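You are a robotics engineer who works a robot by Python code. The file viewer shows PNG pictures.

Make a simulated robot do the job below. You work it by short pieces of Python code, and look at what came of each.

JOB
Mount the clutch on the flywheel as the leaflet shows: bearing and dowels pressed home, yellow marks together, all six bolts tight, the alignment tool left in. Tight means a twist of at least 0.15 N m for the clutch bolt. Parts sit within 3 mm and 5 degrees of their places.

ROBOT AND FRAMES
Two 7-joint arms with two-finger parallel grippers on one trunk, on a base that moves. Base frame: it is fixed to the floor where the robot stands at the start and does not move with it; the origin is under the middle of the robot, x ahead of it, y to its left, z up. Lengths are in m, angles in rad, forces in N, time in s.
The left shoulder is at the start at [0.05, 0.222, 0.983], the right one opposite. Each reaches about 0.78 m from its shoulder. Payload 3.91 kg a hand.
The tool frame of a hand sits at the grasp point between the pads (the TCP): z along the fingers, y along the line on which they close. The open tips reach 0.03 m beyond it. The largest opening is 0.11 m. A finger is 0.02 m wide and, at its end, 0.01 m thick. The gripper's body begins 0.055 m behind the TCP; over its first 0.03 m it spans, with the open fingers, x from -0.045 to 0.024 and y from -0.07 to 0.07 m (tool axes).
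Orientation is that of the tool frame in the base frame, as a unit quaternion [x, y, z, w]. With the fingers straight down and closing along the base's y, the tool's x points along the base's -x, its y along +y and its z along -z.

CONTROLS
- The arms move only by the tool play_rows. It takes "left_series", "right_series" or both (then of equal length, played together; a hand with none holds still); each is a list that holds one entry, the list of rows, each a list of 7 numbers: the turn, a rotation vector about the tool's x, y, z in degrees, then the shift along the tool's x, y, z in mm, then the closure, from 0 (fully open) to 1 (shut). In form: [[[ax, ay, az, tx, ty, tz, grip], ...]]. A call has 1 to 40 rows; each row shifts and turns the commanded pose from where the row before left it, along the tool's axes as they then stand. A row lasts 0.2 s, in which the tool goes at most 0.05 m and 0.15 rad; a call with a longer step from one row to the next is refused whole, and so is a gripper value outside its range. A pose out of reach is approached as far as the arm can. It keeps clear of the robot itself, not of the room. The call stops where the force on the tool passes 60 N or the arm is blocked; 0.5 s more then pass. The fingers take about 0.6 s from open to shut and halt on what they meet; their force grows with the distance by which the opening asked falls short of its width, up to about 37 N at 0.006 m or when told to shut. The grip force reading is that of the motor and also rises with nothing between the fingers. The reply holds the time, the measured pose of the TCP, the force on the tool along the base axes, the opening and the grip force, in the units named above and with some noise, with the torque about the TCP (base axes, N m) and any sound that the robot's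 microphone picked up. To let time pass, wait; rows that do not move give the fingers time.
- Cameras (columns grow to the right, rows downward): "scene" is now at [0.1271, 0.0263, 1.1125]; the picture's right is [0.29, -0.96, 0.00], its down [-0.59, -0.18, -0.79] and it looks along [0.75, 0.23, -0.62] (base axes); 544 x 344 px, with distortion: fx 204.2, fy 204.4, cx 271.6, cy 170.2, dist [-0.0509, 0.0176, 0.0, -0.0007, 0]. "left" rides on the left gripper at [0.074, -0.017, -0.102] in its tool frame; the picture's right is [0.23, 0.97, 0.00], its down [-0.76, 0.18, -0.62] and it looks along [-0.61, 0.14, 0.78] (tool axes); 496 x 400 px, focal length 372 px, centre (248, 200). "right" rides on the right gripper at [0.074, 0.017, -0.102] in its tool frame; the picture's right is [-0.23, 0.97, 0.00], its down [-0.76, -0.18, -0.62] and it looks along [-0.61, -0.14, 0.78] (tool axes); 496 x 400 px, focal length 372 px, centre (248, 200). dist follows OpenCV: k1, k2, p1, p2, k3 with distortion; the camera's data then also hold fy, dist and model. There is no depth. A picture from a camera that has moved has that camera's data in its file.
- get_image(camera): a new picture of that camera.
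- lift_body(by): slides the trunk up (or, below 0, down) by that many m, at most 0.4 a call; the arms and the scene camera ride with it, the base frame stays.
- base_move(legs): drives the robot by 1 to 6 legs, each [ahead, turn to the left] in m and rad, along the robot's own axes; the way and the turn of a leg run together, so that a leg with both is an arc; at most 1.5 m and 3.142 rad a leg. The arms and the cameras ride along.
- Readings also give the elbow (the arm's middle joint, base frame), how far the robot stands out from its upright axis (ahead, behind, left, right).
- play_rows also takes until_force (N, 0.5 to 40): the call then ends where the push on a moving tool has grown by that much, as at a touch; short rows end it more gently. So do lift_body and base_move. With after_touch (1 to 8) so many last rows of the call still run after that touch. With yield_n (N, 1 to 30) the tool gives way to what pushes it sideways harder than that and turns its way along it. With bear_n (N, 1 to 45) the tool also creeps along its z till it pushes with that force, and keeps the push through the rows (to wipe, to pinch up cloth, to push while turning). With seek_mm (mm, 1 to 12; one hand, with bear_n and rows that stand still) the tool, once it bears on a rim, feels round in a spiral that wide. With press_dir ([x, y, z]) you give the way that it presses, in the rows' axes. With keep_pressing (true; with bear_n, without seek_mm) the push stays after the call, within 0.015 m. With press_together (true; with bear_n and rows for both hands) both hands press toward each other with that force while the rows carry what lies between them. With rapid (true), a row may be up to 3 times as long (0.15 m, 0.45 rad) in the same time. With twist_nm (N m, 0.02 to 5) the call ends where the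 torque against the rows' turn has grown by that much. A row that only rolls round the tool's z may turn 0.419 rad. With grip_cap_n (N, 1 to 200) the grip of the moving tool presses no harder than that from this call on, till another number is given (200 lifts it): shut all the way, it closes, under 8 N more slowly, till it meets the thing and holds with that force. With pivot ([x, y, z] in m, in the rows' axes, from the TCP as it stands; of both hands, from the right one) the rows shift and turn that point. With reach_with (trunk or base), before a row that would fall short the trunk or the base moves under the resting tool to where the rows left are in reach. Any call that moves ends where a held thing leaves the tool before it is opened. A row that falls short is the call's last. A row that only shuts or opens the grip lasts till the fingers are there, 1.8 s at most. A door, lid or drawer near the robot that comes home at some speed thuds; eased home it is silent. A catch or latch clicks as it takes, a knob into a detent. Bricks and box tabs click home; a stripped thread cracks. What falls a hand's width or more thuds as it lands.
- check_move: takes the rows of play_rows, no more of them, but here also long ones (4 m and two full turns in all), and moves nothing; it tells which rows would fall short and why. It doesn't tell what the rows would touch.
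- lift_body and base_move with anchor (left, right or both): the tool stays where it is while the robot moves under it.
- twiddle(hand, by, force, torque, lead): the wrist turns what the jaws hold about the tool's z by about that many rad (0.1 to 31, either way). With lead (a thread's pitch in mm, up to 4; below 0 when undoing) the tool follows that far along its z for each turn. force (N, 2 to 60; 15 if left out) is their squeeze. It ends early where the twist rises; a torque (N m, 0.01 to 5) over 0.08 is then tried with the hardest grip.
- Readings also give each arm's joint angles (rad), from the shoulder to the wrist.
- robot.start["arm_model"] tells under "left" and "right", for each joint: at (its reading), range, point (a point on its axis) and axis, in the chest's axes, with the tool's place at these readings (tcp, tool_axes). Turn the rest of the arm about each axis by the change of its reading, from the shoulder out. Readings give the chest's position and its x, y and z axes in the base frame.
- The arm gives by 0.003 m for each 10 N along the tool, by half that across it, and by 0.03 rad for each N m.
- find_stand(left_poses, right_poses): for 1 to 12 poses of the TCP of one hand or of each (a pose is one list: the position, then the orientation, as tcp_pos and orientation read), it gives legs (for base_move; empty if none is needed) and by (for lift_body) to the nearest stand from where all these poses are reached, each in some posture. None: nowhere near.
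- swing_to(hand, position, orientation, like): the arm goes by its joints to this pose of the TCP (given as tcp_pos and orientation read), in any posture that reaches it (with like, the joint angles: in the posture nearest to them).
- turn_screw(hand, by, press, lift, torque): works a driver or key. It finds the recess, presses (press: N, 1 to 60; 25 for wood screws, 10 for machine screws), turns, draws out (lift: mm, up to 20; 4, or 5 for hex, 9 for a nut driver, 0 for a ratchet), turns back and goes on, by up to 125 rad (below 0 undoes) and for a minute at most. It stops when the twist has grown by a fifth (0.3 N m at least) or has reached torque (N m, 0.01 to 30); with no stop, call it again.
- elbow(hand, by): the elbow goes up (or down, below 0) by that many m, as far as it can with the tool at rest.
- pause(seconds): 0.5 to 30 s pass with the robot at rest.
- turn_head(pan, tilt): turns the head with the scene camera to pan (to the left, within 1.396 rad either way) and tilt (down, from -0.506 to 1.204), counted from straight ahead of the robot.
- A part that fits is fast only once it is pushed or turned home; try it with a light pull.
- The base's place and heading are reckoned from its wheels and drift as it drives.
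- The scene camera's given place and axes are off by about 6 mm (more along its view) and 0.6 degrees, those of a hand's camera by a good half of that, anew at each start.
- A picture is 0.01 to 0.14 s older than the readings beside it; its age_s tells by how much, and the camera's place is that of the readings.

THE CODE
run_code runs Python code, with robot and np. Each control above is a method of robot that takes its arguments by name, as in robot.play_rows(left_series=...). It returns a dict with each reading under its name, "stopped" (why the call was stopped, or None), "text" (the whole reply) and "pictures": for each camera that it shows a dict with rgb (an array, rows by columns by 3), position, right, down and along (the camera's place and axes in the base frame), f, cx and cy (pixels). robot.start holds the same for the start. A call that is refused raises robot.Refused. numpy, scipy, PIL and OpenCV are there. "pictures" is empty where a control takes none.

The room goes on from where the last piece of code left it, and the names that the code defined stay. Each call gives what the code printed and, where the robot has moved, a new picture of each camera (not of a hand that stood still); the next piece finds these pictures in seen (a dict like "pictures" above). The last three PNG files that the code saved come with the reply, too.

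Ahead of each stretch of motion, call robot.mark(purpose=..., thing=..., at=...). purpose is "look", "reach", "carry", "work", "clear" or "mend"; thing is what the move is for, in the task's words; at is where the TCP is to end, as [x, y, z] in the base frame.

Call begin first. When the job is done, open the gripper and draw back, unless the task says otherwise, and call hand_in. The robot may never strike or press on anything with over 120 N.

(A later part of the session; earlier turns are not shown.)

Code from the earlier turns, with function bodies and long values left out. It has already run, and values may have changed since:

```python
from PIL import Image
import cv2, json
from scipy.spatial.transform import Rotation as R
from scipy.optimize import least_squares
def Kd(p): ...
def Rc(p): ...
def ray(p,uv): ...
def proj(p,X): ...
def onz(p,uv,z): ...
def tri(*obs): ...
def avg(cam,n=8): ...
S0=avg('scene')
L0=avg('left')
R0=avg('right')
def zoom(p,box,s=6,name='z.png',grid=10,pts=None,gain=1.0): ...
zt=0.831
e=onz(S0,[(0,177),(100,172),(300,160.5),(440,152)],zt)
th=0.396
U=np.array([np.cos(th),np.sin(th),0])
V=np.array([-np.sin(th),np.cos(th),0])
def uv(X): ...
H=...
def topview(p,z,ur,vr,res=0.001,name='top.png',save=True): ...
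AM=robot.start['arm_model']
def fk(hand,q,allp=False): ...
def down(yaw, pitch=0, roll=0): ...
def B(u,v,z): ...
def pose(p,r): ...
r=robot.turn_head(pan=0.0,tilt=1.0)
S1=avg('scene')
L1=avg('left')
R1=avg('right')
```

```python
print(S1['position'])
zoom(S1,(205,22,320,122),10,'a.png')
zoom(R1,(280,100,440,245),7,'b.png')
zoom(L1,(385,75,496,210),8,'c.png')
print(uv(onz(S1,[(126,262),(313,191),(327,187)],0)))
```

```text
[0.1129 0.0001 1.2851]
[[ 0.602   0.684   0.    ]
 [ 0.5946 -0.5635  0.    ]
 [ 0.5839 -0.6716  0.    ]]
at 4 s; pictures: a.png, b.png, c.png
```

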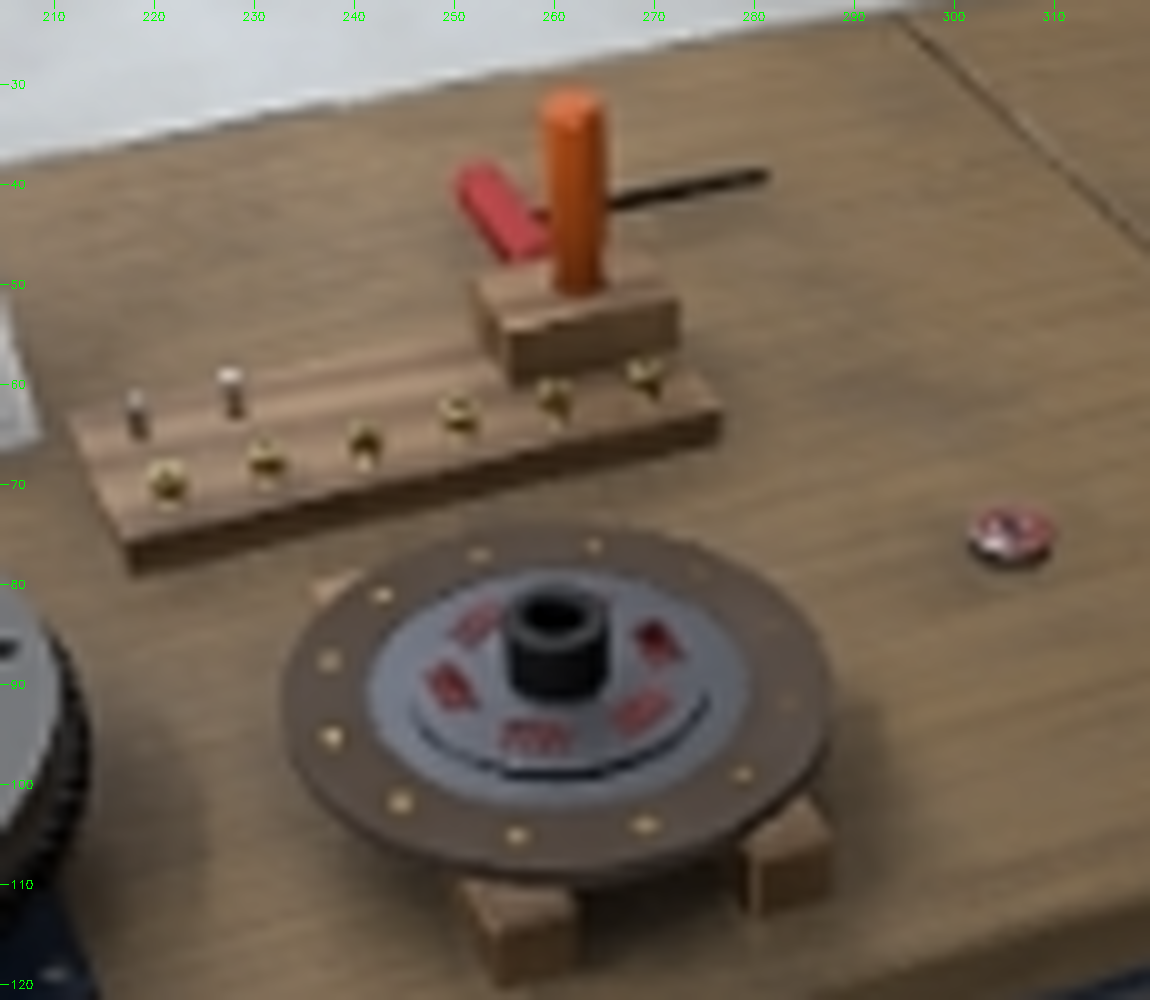

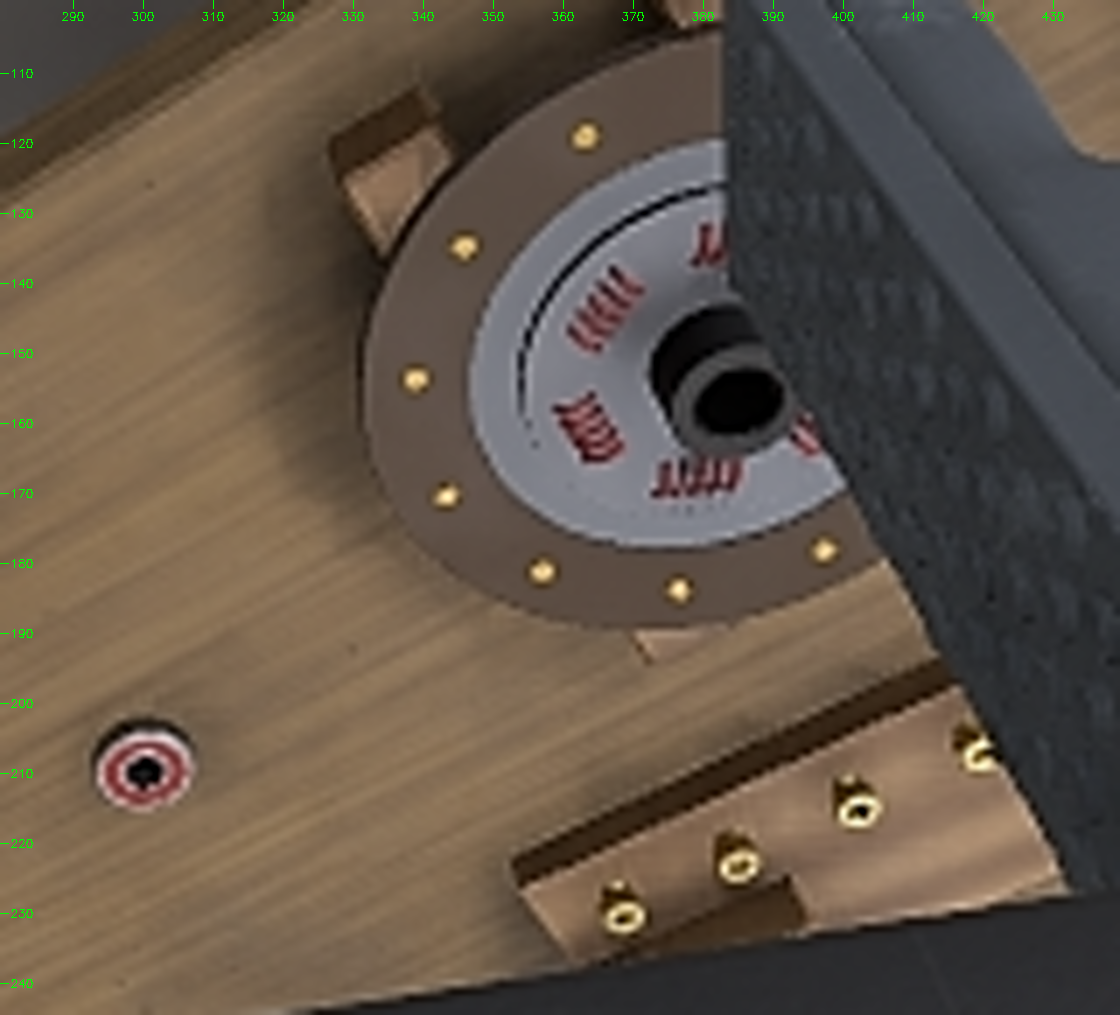

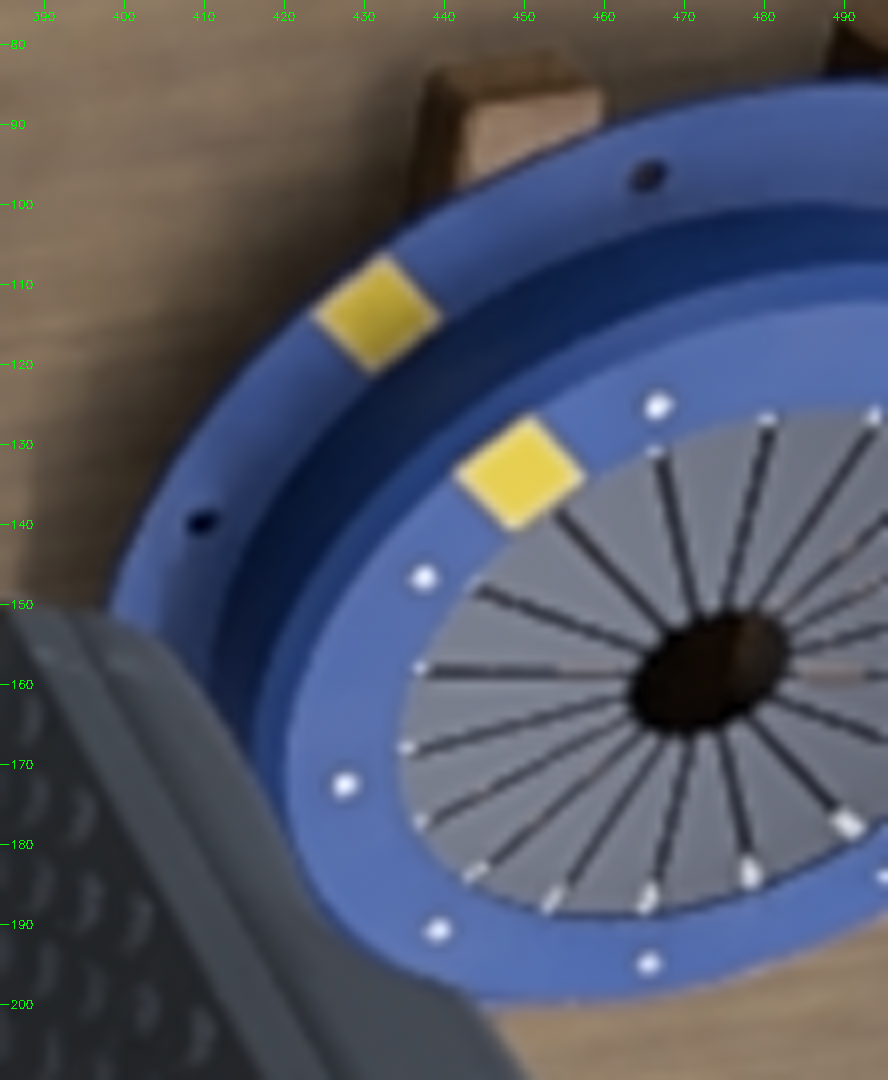

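```python
def T(name,*obs):
    X,e=tri(*obs);print(name,uv(X),e);return X
T('bearing',(S0,(375.7,120)),(S1,(305.6,74.4)),(R1,(300,210)))
T('bolt6',(S0,(335.4,102.2)),(S1,(269.2,58.5)),(R1,(368.7,230.3)))
T('bolt4',(S0,(315.1,102.8)),(S1,(250.6,62.3)),(R1,(402.3,215.3)))
T('hub',(S0,(324.4,113.9)),(S1,(260.1,83.3)),(R1,(385,156.3)))
T('tooltop',(S0,(332.5,76.3)),(S1,(261.8,32.5)))
T('keytip',(S0,(349.2,92.2)),(S1,(281.3,39.1)))
T('keyfar',(S0,(319.6,88.3)),(S1,(252.2,38.5)))
T('dowel1',(S0,(282,97.8)),(S1,(218.1,61.3)))
T('dowel2',(S0,(292.1,97.7)),(S1,(227.6,59.2)))
print(uv(onz(S1,[(252.2,40),(257.3,47)],0.84)),uv(onz(S1,(281.3,39.1),0.833)))
zoom(S1,(0,95,110,190),10,'a.png')
zoom(L1,(215,105,370,240),7,'b.png')
zoom(L1,(95,120,240,262),7,'c.png')
```

```text
bearing [ 0.7474 -0.4576  0.8172] [array([0.7, 0.4]), array([-0., -0.]), array([1.2, 0.2])]
bolt6 [ 0.8773 -0.3536  0.8374] [array([0.6, 0.2]), array([-0.3,  0. ]), array([0.5, 0.1])]
bolt4 [ 0.8788 -0.273   0.8372] [array([0.6, 0.1]), array([-0.4,  0.2]), array([0.5, 0.2])]
hub [ 0.6809 -0.2413  0.8744] [array([0.9, 0.4]), array([-0.2, -0. ]), array([1.1, 0.1])]
tooltop [ 0.9146 -0.3387  0.9242] [array([0.4, 0.1]), array([-0.4, -0.1])]
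keytip [ 1.0425 -0.4827  0.8228] [array([0.3, 0.1]), array([-0.3, -0.1])]
keyfar [ 1.0817 -0.3514  0.8318] [array([0.3, 0.1]), array([-0.3, -0. ])]
dowel1 [ 0.9287 -0.1518  0.8434] [array([0.6, 0.1]), array([-0.7,  0. ])]
dowel2 [ 0.9326 -0.1926  0.8413] [array([0.5, 0.1]), array([-0.5, -0. ])]
[[ 1.0495 -0.3421  0.84  ]
 [ 0.9803 -0.3411  0.84  ]] [ 1.0208 -0.4741  0.833 ]
at 4 s; pictures: a.png, b.png, c.png
```

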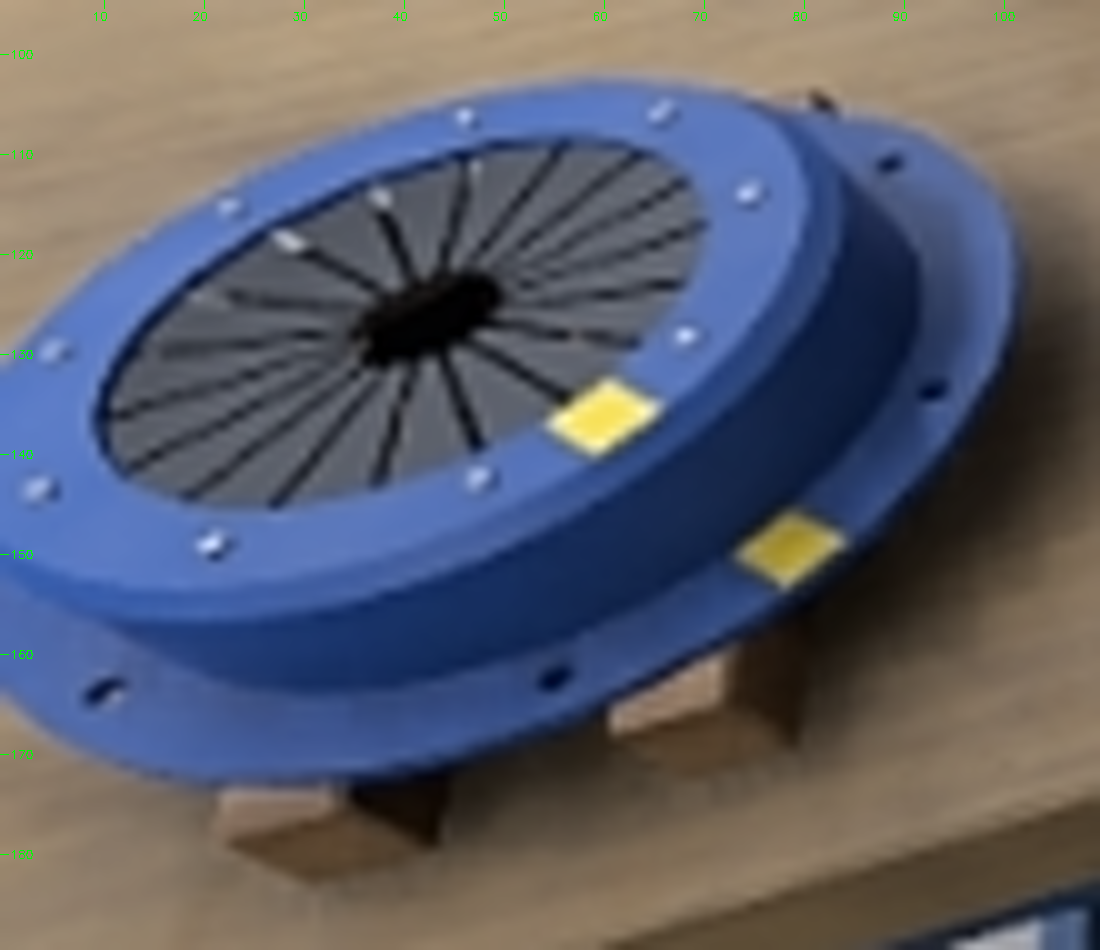

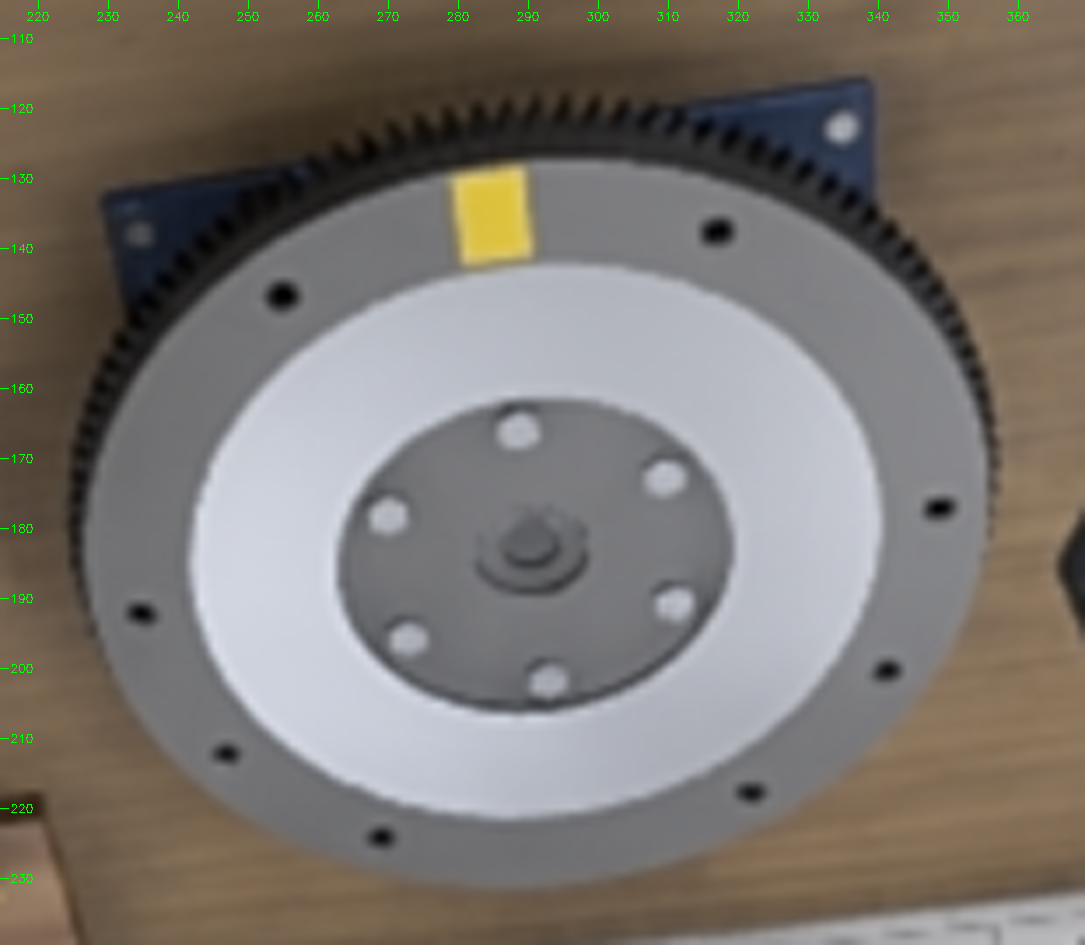

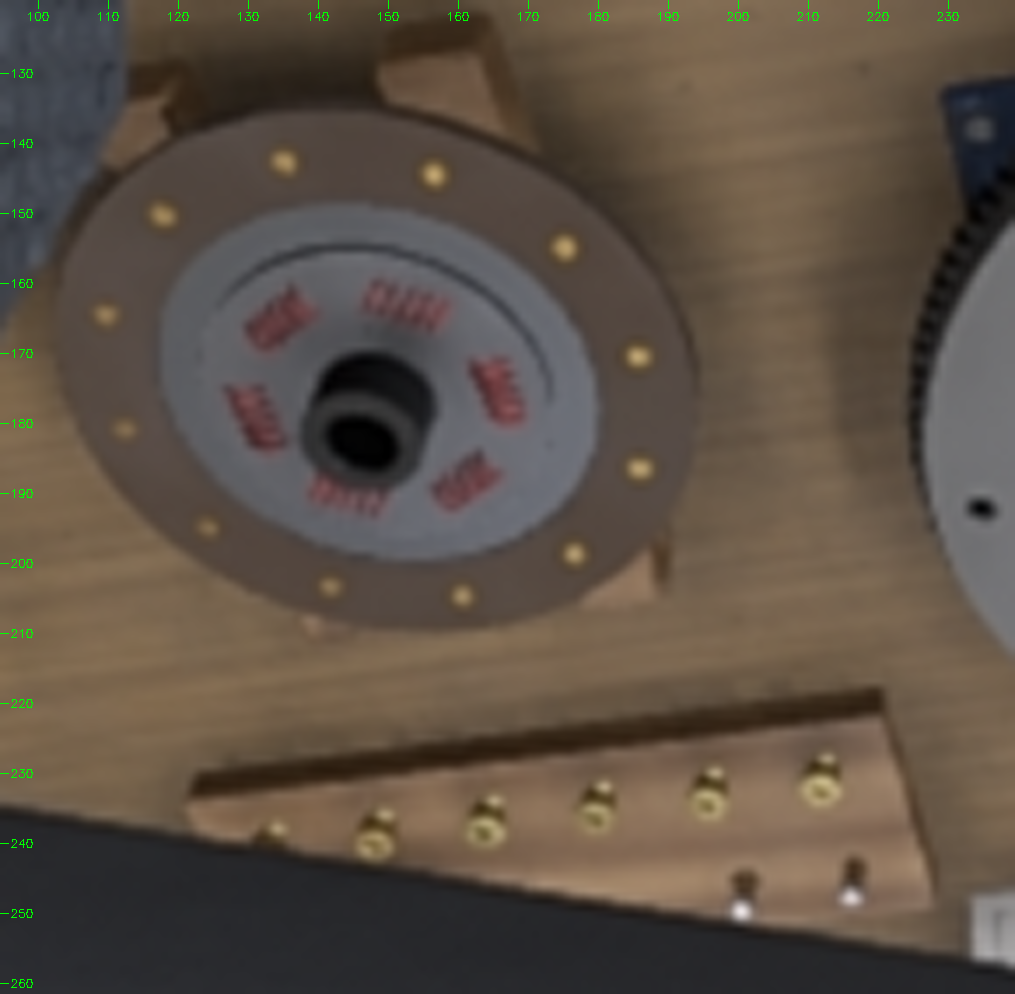

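```python
VIEWS={};OBS=[]
CAL={c:np.zeros(6) for c in ['scene','left','right']}
def addview(n,p,cam): p['cam']=cam;p['name']=n;VIEWS[n]=p;return p
for n,p,c in [('S0',S0,'scene'),('S1',S1,'scene'),('L0',L0,'left'),('L1',L1,'left'),('R0',R0,'right'),('R1',R1,'right')]: addview(n,p,c)
def cor(p,cal=None):
    if p.get('corrected'): return p
    d=(cal or CAL)[p['cam']];M=Rc(p);q=dict(p)
    q['position']=np.array(p['position'])+M.T@d[:3]
    M2=R.from_rotvec(d[3:]).as_matrix().T@M
    q['right'],q['down'],q['along']=M2;q['corrected']=True
    return q
def blob(p,c,rad=3.5,sign=-1,it=3,ch=None):
    g=p['rgb'].astype(float);g=g.mean(2) if ch is None else g@np.array(ch,float)
    c=np.array(c,float)
    for i in range(it):
        n=int(rad+3);x0,y0=int(round(c[0])),int(round(c[1]))
        yy,xx=np.mgrid[max(y0-n,0):min(y0+n+1,g.shape[0]),max(x0-n,0):min(x0+n+1,g.shape[1])]
        d=np.hypot(xx-c[0],yy-c[1]);w=g[yy,xx]
        bg=np.median(w[(d>rad)&(d<rad+1.5)])
        a=sign*(w-bg)*(d<=rad);m=a.max();a=np.clip(a-0.25*m,0,0.5*m)
        c=np.array([(a*xx).sum(),(a*yy).sum()])/a.sum()
    return c
def ob(v,n,c,s=0.4,rad=None,sign=-1):
    global OBS
    if rad: c=blob(VIEWS[v],c,rad,sign)
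    OBS=[o for o in OBS if not(o[0]==v and o[1]==n)]
    OBS.append((v,n,np.array(c,float),s));return c
# flywheel holes: named by angle from the far direction (u), counter-clockwise
for n,c in zip(['f150','f210','f270','f300','f330','f30','f60','f90'],[(200.6,126.1),(245.1,124.1),(264.2,109),(258.3,102),(245.4,98),(210.6,99.5),(195.4,104.1),(186.6,111.9)]): ob('S0',n,c,0.3)
for n,c in zip(['f150','f210','f270','f300','f330','f30','f60','f90'],[(317,137.5),(255,146.8),(235,192),(247,212),(269,224),(322,218),(341,200),(349,177)]): ob('L1',n,c,0.2,3.5)
for n,c in zip(['f150','f210','f90'],[(336.9,206.7),(256.7,216.7),(374.9,250.1)]): ob('L0',n,c,0.2,4.5)
rv=[(175.2,154.8),(156.5,144.4),(135,142.6),(117.7,150.2),(109.6,164.5),(112.4,181),(124.2,195),(141.7,203.3),(160.7,204.7),(176.6,198.6),(186,186.5),(185.8,170.5)]
for i,c in enumerate(rv): ob('L1','dr%d'%i,c,0.2,3,1)
for i,c in [(0,(155.7,222.4)),(1,(131.4,211)),(2,(104.3,209)),(3,(82.7,217.2)),(11,(169.8,239.3))]: ob('L0','dr%d'%i,c,0.2,3.5,1)
for i,c in [(2,(397.3,184)),(3,(373.5,202)),(4,(363.4,223))]: ob('R0','dr%d'%i,c,0.2,3.5,1)
for i,c in [(2,(363.2,119)),(3,(346,134.7)),(4,(339,153.7)),(5,(343.4,170.4)),(6,(357,181.2)),(7,(376.7,183.7)),(8,(397.3,178.2))]: ob('R1','dr%d'%i,c,0.2,3,1)
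for i,c in [(0,(244.7,101.7)),(1,(256.2,105.1)),(2,(269.1,104)),(3,(278.9,98.9)),(11,(237.8,95.2)),(10,(237.5,87.7)),(9,(242.8,81)),(8,(252.6,77)),(7,(264,76))]: ob('S1','dr%d'%i,c,0.25)
for i,c in [(0,(304,128.8)),(1,(316.7,133)),(2,(331.7,134.8))]: ob('S0','dr%d'%i,c,0.3)
ob('S0','brg',(375.7,120));ob('S1','brg',(305.6,74.4));ob('R1','brg',(300,210))
ob('S0','hub',(324.4,113.9));ob('S1','hub',(260.1,83.3));ob('R1','hub',(385,156.3));ob('L1','hub',(146.3,182.5))
for n,a,b,c in [('c150',(93.7,145.3),(55,162.3),(465.5,96.5)),('c210',(141,129.8),(92.8,133.6),(409.7,139.7)),('cyf',(120.3,139),(78.5,149.6),(431.6,113.7)),('cyt',(110.8,122.2),(59.8,136.3),(449.4,133.6)),('cr0',(97.7,124.2),(47.5,142.3),(466.7,125.2)),('cr1',(122.3,117),(68.1,128.1),(437.5,146.6)),('cr2',(135,109),(74.7,113.7),(427.6,172.6)),('cr3',(132.3,103.3),(65.7,105.6),(439.3,190.8)),('cr4',(117,102),(46.1,106.2),(465.6,194.9))]:
    ob('S0',n,a,.4);ob('S1',n,b,.3);ob('L1',n,c,.3)
ob('S0','c90',(60,139.5));ob('S1','c90',(10,163.6));ob('S0','c270',(149,114));ob('S1','c270',(88.5,110.9))
for n,a,b,c in [('dw1',(282,97.8),(218.1,61.3),(216.1,247.7)),('dw2',(292.1,97.7),(227.6,59.2),(200.5,249.7)),('b1',(284,103.3),(221.4,68.3),(211.8,232.4)),('b4',(315.1,102.8),(250.6,62.3),(163.8,238.2))]:
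    ob('S0',n,a,.5);ob('S1',n,b,.4);ob('L1',n,c,.3)
ob('R1','b4',(402.3,215.3));ob('S0','b6',(335.4,102.2));ob('S1','b6',(269.2,58.5));ob('R1','b6',(368.7,230.3))
ob('S0','tooltop',(332.5,76.3));ob('S1','tooltop',(261.8,32.5));ob('S0','keytip',(349.2,92.2));ob('S1','keytip',(281.3,39.1))
PTS={}
def proj_fast(q,X):
    Xc=(X-q['position'])@np.array([q['right'],q['down'],q['along']]).T
    x=Xc[:,0]/Xc[:,2];y=Xc[:,1]/Xc[:,2]
    if 'dist' in q:
        k1,k2,p1,p2,k3=q['dist'];r2=x*x+y*y;f=1+k1*r2+k2*r2*r2+k3*r2**3
        x,y=x*f+2*p1*x*y+p2*(r2+2*x*x),y*f+p1*(r2+2*y*y)+2*p2*x*y
    return np.c_[q['f']*x+q['cx'],q.get('fy',q['f'])*y+q['cy']]
def BA(show=(),sp=0.0002,sr=0.0006,sps=0.0006,srs=0.0015,skip=()):
    global CAL,COV
    O=[o for o in OBS if o[0] not in skip]
    names=sorted({o[1] for o in O if sum(k[1]==o[1] for k in O)>=2})
    O=[o for o in O if o[1] in names];vs=sorted({o[0] for o in O})
    X0=np.array([tri(*[(cor(VIEWS[o[0]]),o[2]) for o in O if o[1]==n])[0] for n in names])
    cams=['scene','left','right'];nv=len(vs)
    grp={v:(np.array([names.index(o[1]) for o in O if o[0]==v]),np.array([o[2] for o in O if o[0]==v]),np.array([o[3] for o in O if o[0]==v])) for v in vs}
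    sig=np.r_[[.0035,.0035,.006,.006,.006,.006],[.002,.002,.0035,.0035,.0035,.0035]*2]
    sv=np.array([[sps]*3+[srs]*3 if VIEWS[v]['cam']=='scene' else [sp]*3+[sr]*3 for v in vs])
    def res(x,det=False):
        X=x[18+6*nv:].reshape(-1,3);dv=x[18:18+6*nv].reshape(-1,6);out=[];D={}
        for i,v in enumerate(vs):
            p=VIEWS[v];k=cams.index(p['cam'])
            q=cor(p,{p['cam']:x[6*k:6*k+6]+dv[i]});ix,c,s=grp[v]
            e=proj_fast(q,X[ix])-c;D[v]=e;out.append((e/s[:,None]).ravel())
        if det: return D
        return np.concatenate(out+[x[:18]/sig,(dv/sv).ravel()])
    x0=np.r_[np.concatenate([CAL[c] for c in cams]),np.zeros(6*nv),X0.ravel()]
    s=least_squares(res,x0,loss='soft_l1',f_scale=2,x_scale=0.001)
    COV=np.linalg.inv(s.jac.T@s.jac);sd=np.sqrt(np.diag(COV))
    for k,c in enumerate(cams):
        CAL[c]=s.x[6*k:6*k+6].copy();print(c,np.round(CAL[c]*1000,1),'+-',np.round(sd[6*k:6*k+6]*1000,1))
    X=s.x[18+6*nv:].reshape(-1,3);sx=sd[18+6*nv:].reshape(-1,3)
    for i,n in enumerate(names):
        PTS[n]=X[i]
        if show=='all' or any(n.startswith(a) for a in show): print(n,uv(X[i]),np.round(sx[i]*1000,1))
    D=res(s.x,True);print({v:(round(float(np.sqrt((e**2).mean())),2),round(float(abs(e).max()),1)) for v,e in D.items()})
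BA()
for n in ['f150','f210','f270','f300','f330','f30','f60','f90']:
    c=proj(cor(S1),PTS[n]);print(n,c,ob('S1',n,c,0.25,2))
BA('all')
```

```text
scene [ 3.9  0.7 -6.5 -4.8  1.6 -5. ] +- [1.9 2.1 2.4 3.5 2.9 3.1]
left [-0.8  0.7 -1.1 -4.6  0.4  3.3] +- [1.7 1.6 2.2 2.4 2.4 2.6]
right [ 3.2 -0.9 -2.   4.4 -4.  -6.1] +- [2.1 1.7 2.5 2.6 3.  3.3]
{'L0': (0.06, 0.1), 'L1': (0.07, 0.2), 'R0': (0.08, 0.2), 'R1': (0.1, 0.2), 'S0': (0.17, 0.4), 'S1': (0.12, 0.5)}
f150 [152.4737 121.1987] [152.475  121.2992]
f210 [192.8413 110.3654] [192.8514 110.4257]
f270 [204.9401  86.4817] [204.8689  86.4273]
f300 [196.7298  77.7093] [196.9241  78.    ]
f330 [182.302  73.921] [182.3435  74.    ]
f30 [147.7675  82.0997] [148.0228  82.    ]
f60 [134.8527  92.3253] [135.0805  92.5779]
f90 [130.4826 104.9127] [130.4439 104.693 ]
scene [ 4.2  0.5 -6.2 -4.8  1.3 -5.1] +- [1.9 2.1 2.4 3.5 2.8 3. ]
left [-0.7  0.7 -1.  -4.8  0.3  3.4] +- [1.6 1.6 2.2 2.3 2.3 2.6]
right [ 3.1 -0.8 -2.   4.2 -3.9 -6.1] +- [2.1 1.6 2.5 2.5 3.  3.3]
b1 [ 0.8611 -0.1517  0.8446] [4.2 2.5 3.8]
b4 [ 0.8617 -0.271   0.8435] [4.  2.5 3.5]
b6 [ 0.8619 -0.3507  0.8429] [4.6 2.6 3.7]
brg [ 0.7337 -0.4541  0.8239] [4.1 2.6 3.6]
c150 [0.6021 0.3772 0.8501] [2.5 3.  3.2]
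c210 [0.6758 0.2869 0.8512] [2.6 2.9 3.1]
c270 [0.7937 0.3087 0.8494] [6.3 7.2 5.1]
c90 [0.6443 0.4889 0.8489] [3.6 6.6 4.5]
cr0 [0.6377 0.3681 0.89  ] [2.5 3.  3. ]
cr1 [0.6737 0.3229 0.8912] [2.6 2.9 3. ]
cr2 [0.7313 0.3127 0.8908] [2.7 3.  3. ]
cr3 [0.7814 0.342  0.8911] [2.9 3.3 3.2]
cr4 [0.8014 0.3969 0.8908] [3.  3.7 3.4]
cyf [0.6261 0.3214 0.8509] [2.5 2.9 3.1]
cyt [0.6505 0.3415 0.889 ] [2.5 2.9 3. ]
dr0 [ 0.6322 -0.1727  0.8529] [2.5 2.  2.6]
dr1 [ 0.6024 -0.2015  0.8538] [2.5 2.  2.5]
dr10 [ 0.712  -0.1727  0.853 ] [3.1 2.2 3.2]
dr11 [ 0.6716 -0.1616  0.8536] [2.8 2.1 2.8]
dr2 [ 0.5927 -0.242   0.8522] [2.4 2.1 2.4]
dr3 [ 0.6029 -0.2817  0.8529] [2.5 2.1 2.5]
dr4 [ 0.6323 -0.3109  0.8524] [2.7 2.1 2.7]
dr5 [ 0.6724 -0.3217  0.8525] [3.  2.2 3. ]
dr6 [ 0.712  -0.311   0.8528] [3.1 2.3 3. ]
dr7 [ 0.74  -0.281  0.854] [3.1 2.3 2.9]
dr8 [ 0.7512 -0.2415  0.8534] [3.1 2.3 2.9]
dr9 [ 0.7391 -0.201   0.8549] [3.3 2.2 3.3]
dw1 [ 0.9104 -0.1519  0.8481] [4.5 2.6 3.9]
dw2 [ 0.9116 -0.1917  0.8475] [4.6 2.6 3.9]
f150 [0.6261 0.1063 0.8769] [2.3 2.2 2.5]
f210 [ 0.6261 -0.0107  0.8766] [2.4 2.  2.4]
f270 [ 0.726  -0.0687  0.8774] [2.7 2.2 2.6]
f30 [0.827  0.1061 0.8779] [2.9 2.6 2.9]
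f300 [ 0.7836 -0.0531  0.8783] [2.9 2.3 2.8]
f330 [ 0.8258 -0.0105  0.879 ] [3.  2.4 2.9]
f60 [0.7835 0.1486 0.8791] [2.8 2.6 2.8]
f90 [0.7264 0.1644 0.8779] [2.6 2.5 2.6]
hub [ 0.6701 -0.2408  0.8788] [2.8 2.2 2.7]
keytip [ 1.0248 -0.4785  0.8278] [16.2  3.4  7. ]
tooltop [ 0.903  -0.3381  0.9266] [10.8  2.8  4.5]
{'L0': (0.06, 0.1), 'L1': (0.07, 0.2), 'R0': (0.08, 0.2), 'R1': (0.1, 0.2), 'S0': (0.17, 0.4), 'S1': (0.12, 0.6)}
at 4 s; pictures: none, as the robot has not moved
```

```python
zt=0.816
print('edge',uv(onz(cor(S0),[(0,177),(100,172),(300,160.5),(440,152)],zt)))
print('leaflet foot',uv(onz(cor(S0),[(167.5,105),(272.5,101.6)],zt)),uv(onz(cor(S1),[(99,90),(208.5,65.5)],zt)),uv(onz(cor(L1),(233,247.3),zt)))
ft=onz(cor(S1),[(99,90),(208.5,65.5)],zt)
for c,f in [((160,24.5),ft[0]),((269.5,24),ft[1])]:
    p=cor(S0);d=ray(p,c);t=(f@V-p['position']@V)/(d@V);print(uv(p['position']+t*d))
d=ray(cor(S0),(269.5,24))
for t in np.arange(0.8,1.1,0.03):
    X=cor(S0)['position']+t*d; print(uv(X),proj(cor(S1),ft[1]+(X-ft[1])*0.7))
zoom(S1,(40,0,230,100),6,'a.png')
def ik(hand,p,r,q0,w=0.0):
    lo,hi=np.array(AM[hand]['range']).T;Rt=r.as_matrix()
    def f(q):
        a,b=fk(hand,q);return np.r_[(a-p)*10,R.from_matrix(b@Rt.T).as_rotvec()*2,0.003*(q-q0)]
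    s=least_squares(f,np.clip(q0,lo+.03,hi-.03),bounds=(lo+.02,hi-.02),max_nfev=60)
    return s.x,np.linalg.norm(s.fun[:6])
def tochest(p,r,st):
    # st = (u, v, heading relative to the bench, chest z)
    Rb=R.from_euler('z',th+st[2]);return Rb.inv().apply(p-B(st[0],st[1],st[3])),Rb.inv()*r
qn={'right':np.array([1.5,0.9,-1.0,1.2,-0.8,1.4,-2.0]),'left':np.array([1.5,0.9,-1.0,1.2,-0.8,1.4,-2.0])}
for st in [(0.35,0.06,0.15,1.184)]:
  for n,p in [('brg',B(.734,-.454,.85)),('dw',B(.911,-.152,.865)),('tool',B(.905,-.338,.92)),('b6',B(.862,-.351,.865)),('c',B(.726,.048,.9)),('f60',B(.783,.149,.91)),('f30',B(.827,.106,.92)),('f90',B(.726,.164,.92)),('f210',B(.626,-.01,.92))]:
    q,e=ik('right',*tochest(p,down(th),st),qn['right']);print(n,np.round(q,2),round(e,4))
```

```text
edge [[ 0.5344  0.562   0.816 ]
 [ 0.5321  0.3414  0.816 ]
 [ 0.5327 -0.1437  0.816 ]
 [ 0.5371 -0.5437  0.816 ]]
leaflet foot [[ 0.9657  0.3099  0.816 ]
 [ 0.9592 -0.1185  0.816 ]] [[ 0.96    0.3071  0.816 ]
 [ 0.9554 -0.1161  0.816 ]] [ 0.948  -0.1181  0.816 ]
[1.1177 0.3071 1.0814]
[ 1.0638 -0.1161  1.0818]
[ 0.9178 -0.1025  1.0871] [193.3583  16.0349]
[ 0.9477 -0.1053  1.086 ] [192.8989  13.8459]
[ 0.9775 -0.1081  1.0849] [192.4546  11.7304]
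[ 1.0074 -0.1109  1.0838] [192.0245   9.6848]
[ 1.0372 -0.1137  1.0827] [191.6081   7.7055]
[ 1.0671 -0.1164  1.0816] [191.2046   5.7891]
[ 1.0969 -0.1192  1.0806] [190.8133   3.9327]
[ 1.1268 -0.122   1.0795] [190.4337   2.1334]
[ 1.1566 -0.1248  1.0784] [190.0652   0.3884]
[ 1.1865 -0.1276  1.0773] [189.7074  -1.3047]
[ 1.2163 -0.1303  1.0762] [189.3596  -2.9483]
brg [ 0.59  1.63 -1.13  1.58 -1.57  1.02 -2.98] 0.1192
dw [ 1.32  0.77 -1.6   1.27 -1.69  1.33 -2.47] 0.0
tool [ 1.35  1.08 -1.48  1.15 -1.62  1.43 -2.92] 0.0
b6 [ 1.19  1.2  -1.48  1.3  -1.64  1.28 -2.89] 0.0
c [ 1.34  0.51 -1.63  1.93 -1.82  1.48 -1.56] 0.0
f60 [ 1.45  0.14 -1.7   1.42 -1.67  1.41 -1.7 ] 0.0
f30 [ 1.47  0.25 -1.67  1.38 -1.64  1.43 -1.85] 0.0
f90 [ 1.46  0.11 -1.69  1.6  -1.68  1.44 -1.5 ] 0.0
f210 [ 1.24  0.7  -1.57  2.39 -1.9   1.61 -1.3 ] 0.0
at 4 s; pictures: a.png
```

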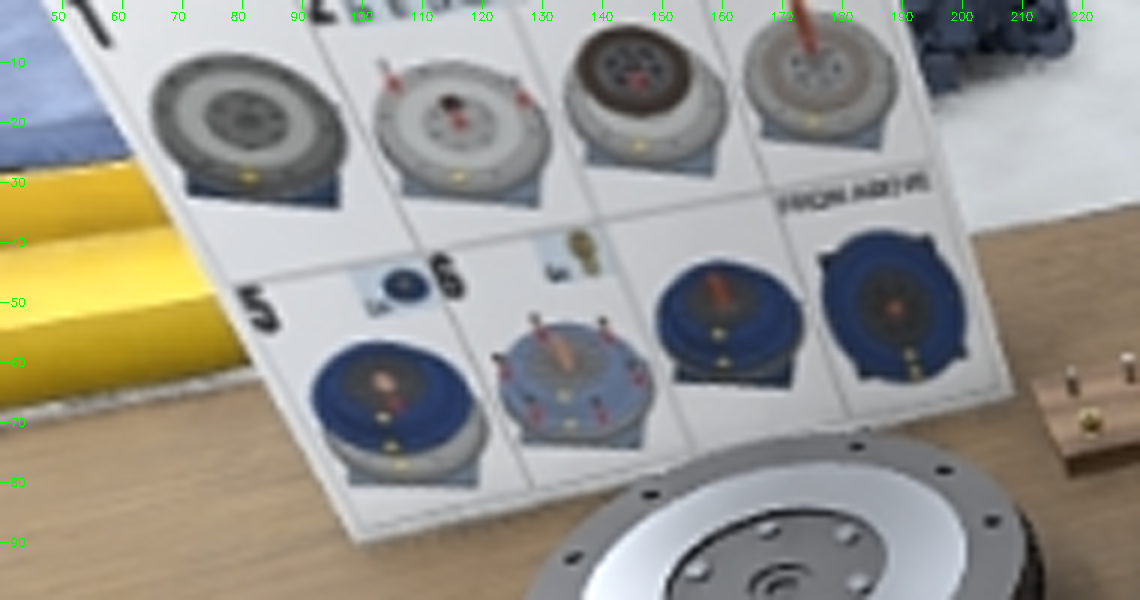

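```python
Rb=R.from_euler('z',0.538)
robot.mark(purpose="reach",thing="bearing",at=[float(a) for a in Rb.apply([0.376+0.354,-0.146,1.367])])
r=robot.base_move(legs=[[0,0.538],[0.354,0]]);print(r['text']);last=r
S2=addview('S2',avg('scene'),'scene');L2=addview('L2',avg('left'),'left');R2=addview('R2',avg('right'),'right')
zoom(S2,(0,0,544,344),2.4,'a.png',grid=20,gain=1.2)
```

```text
clock: 8.1
left_tcp_pos: [0.502, 0.4639, 1.3859]
left_orientation: [-0.258, 0.966, -0.001, -0.001]
left_ft_force: [1.0, -0.2, 0.7]
left_torque: [-0.03, 0.0, 0.0]
left_gripper_width: 0.1101
left_grasp_force: 0.0
left_joint angles: [2.819, 0.499, -1.972, 1.407, -0.546, 2.009, -2.222]
left_elbow: [0.2601, 0.5508, 1.439]
right_tcp_pos: [0.7114, 0.239, 1.3666]
right_orientation: [-0.257, 0.967, -0.001, 0.001]
right_ft_force: [-0.5, -0.3, -0.6]
right_torque: [-0.02, 0.02, -0.01]
right_gripper_width: 0.1099
right_grasp_force: 0.1
right_joint angles: [2.609, 0.422, -1.899, 1.23, -0.716, 2.009, -2.297]
right_elbow: [0.647, -0.0067, 1.4222]
trunk travel left (down, up): [-0.426, 0.057]
robot x, y, heading: [0.313, 0.1756, 0.517]
stands out: [0.425, 0.293, 0.421, 0.399]
chest position: [0.3129, 0.178, 1.1839]
chest axes: [[0.8676, 0.4973, -0.0005], [-0.4973, 0.8676, 0.0], [0.0005, 0.0002, 1.0]]
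head pan, tilt: [0.002, 1.0]
at 8 s; pictures: scene, right, left, a.png
```

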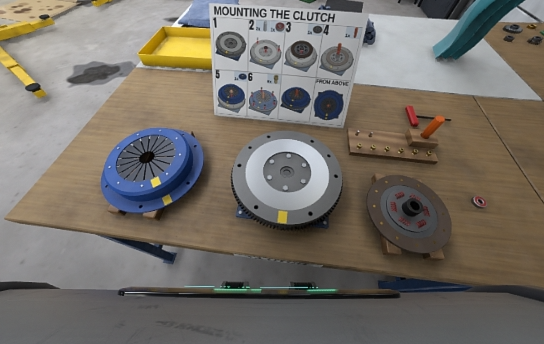

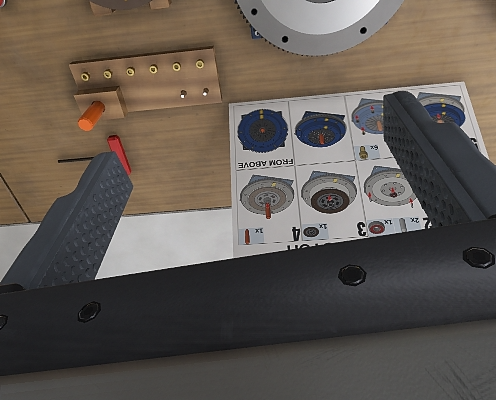

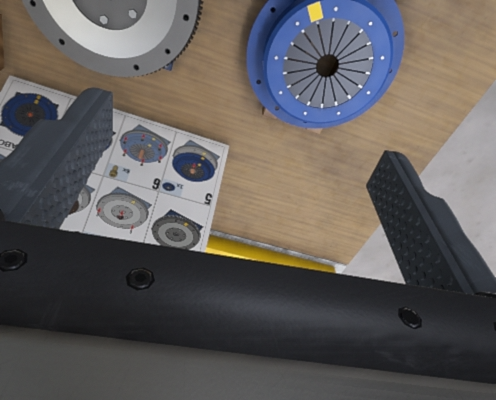

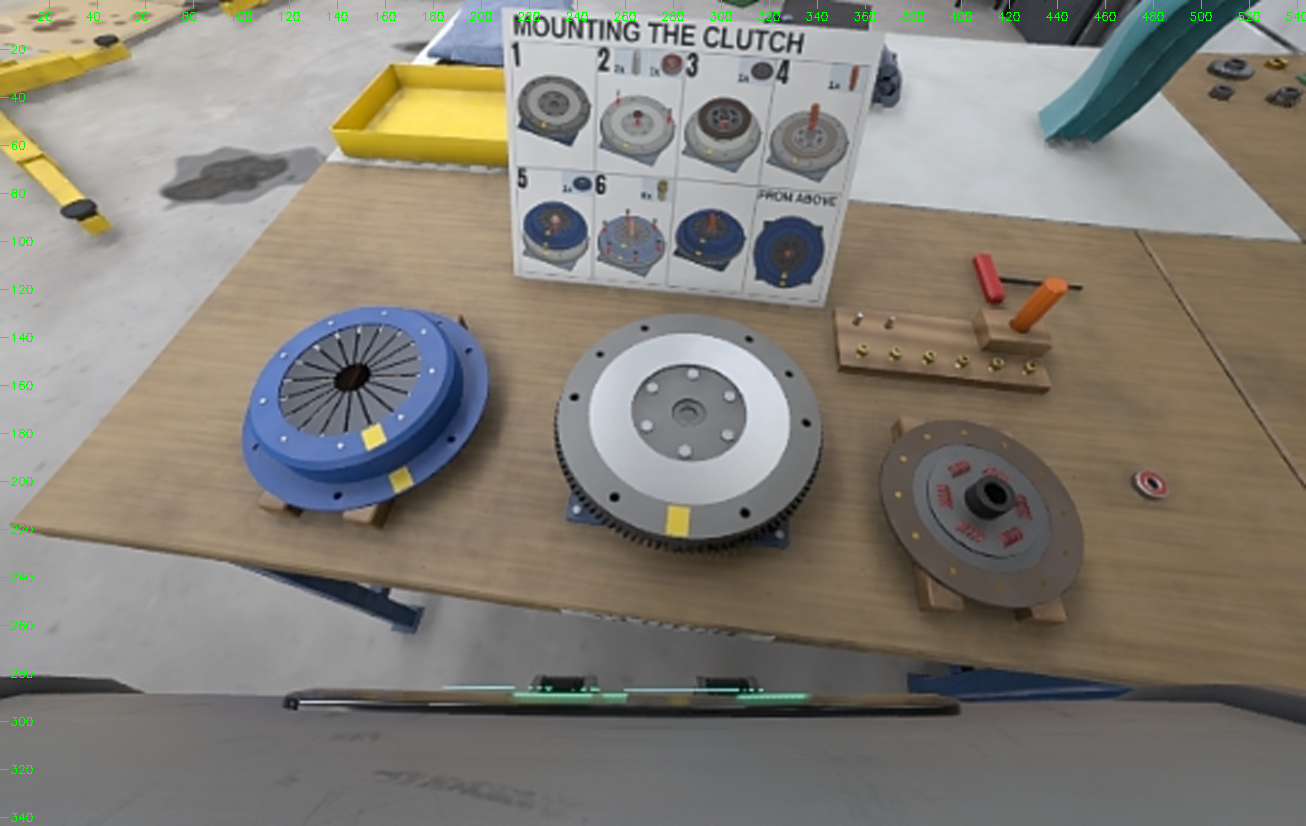

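```python
im=R2['rgb'][75:255,220:480][::-1,::-1]
zoom(np.ascontiguousarray(im),(0,0,260,180),5,'a.png',grid=0,gain=1.5)
allp=np.array(list(PTS.values()))
zoom(R2,(45,35,235,185),6,'b.png',pts=proj(cor(R2),allp))
zoom(L2,(235,0,415,140),7,'c.png',pts=proj(cor(L2),allp))
for v in ['S2','L2','R2']:
    print(v,{n:np.round(proj(cor(VIEWS[v]),X),1).tolist() for n,X in PTS.items() if 0<proj(cor(VIEWS[v]),X)[1]<300 and 0<proj(cor(VIEWS[v]),X)[0]<540})
```

```text
S2 {'b1': [360.6, 145.9], 'b4': [402.7, 150.6], 'b6': [430.8, 153.7], 'brg': [481.2, 202.5], 'c150': [139.9, 207.4], 'c210': [187.5, 184.1], 'c270': [194.9, 146.4], 'c90': [106.6, 186.0], 'cr0': [141.4, 186.3], 'cr1': [166.4, 174.7], 'cr2': [179.7, 155.2], 'cr3': [176.1, 138.6], 'cr4': [159.7, 131.1], 'cyf': [166.3, 200.9], 'cyt': [155.0, 183.0], 'dr0': [382.1, 225.0], 'dr1': [397.9, 240.1], 'dr10': [377.0, 192.6], 'dr11': [374.8, 207.6], 'dr2': [417.7, 247.2], 'dr3': [435.5, 244.4], 'dr4': [445.0, 232.3], 'dr5': [444.2, 215.5], 'dr6': [434.6, 199.1], 'dr7': [419.5, 187.2], 'dr8': [402.4, 181.6], 'dr9': [387.3, 183.7], 'dw1': [359.3, 132.2], 'dw2': [372.7, 133.5], 'f150': [255.9, 208.4], 'f210': [310.5, 215.2], 'f270': [336.4, 177.6], 'f30': [268.7, 137.6], 'f300': [329.3, 157.1], 'f330': [312.7, 142.2], 'f60': [250.0, 148.4], 'f90': [239.2, 166.5], 'hub': [416.0, 208.0], 'keytip': [452.4, 121.6], 'tooltop': [442.2, 121.1]}
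L2 {'c210': [272.4, 6.5], 'c270': [258.1, 80.8], 'c90': [394.8, 33.5], 'cr0': [335.4, 6.6], 'cr1': [296.8, 20.3], 'cr2': [275.4, 55.1], 'cr3': [279.9, 90.2], 'cr4': [304.5, 111.2], 'cyt': [314.9, 8.6], 'f30': [135.0, 64.1], 'f330': [59.8, 37.5], 'f60': [166.4, 47.7], 'f90': [185.1, 14.3]}
R2 {'b1': [197.9, 60.6], 'b4': [128.1, 68.0], 'b6': [82.6, 72.7], 'dw1': [202.8, 90.2], 'dw2': [180.4, 92.8], 'f30': [362.6, 26.9], 'f300': [252.8, 6.7], 'f330': [283.8, 34.6], 'keytip': [54.6, 156.3], 'tooltop': [81.2, 116.1]}
at 8 s; pictures: a.png, b.png, c.png
```

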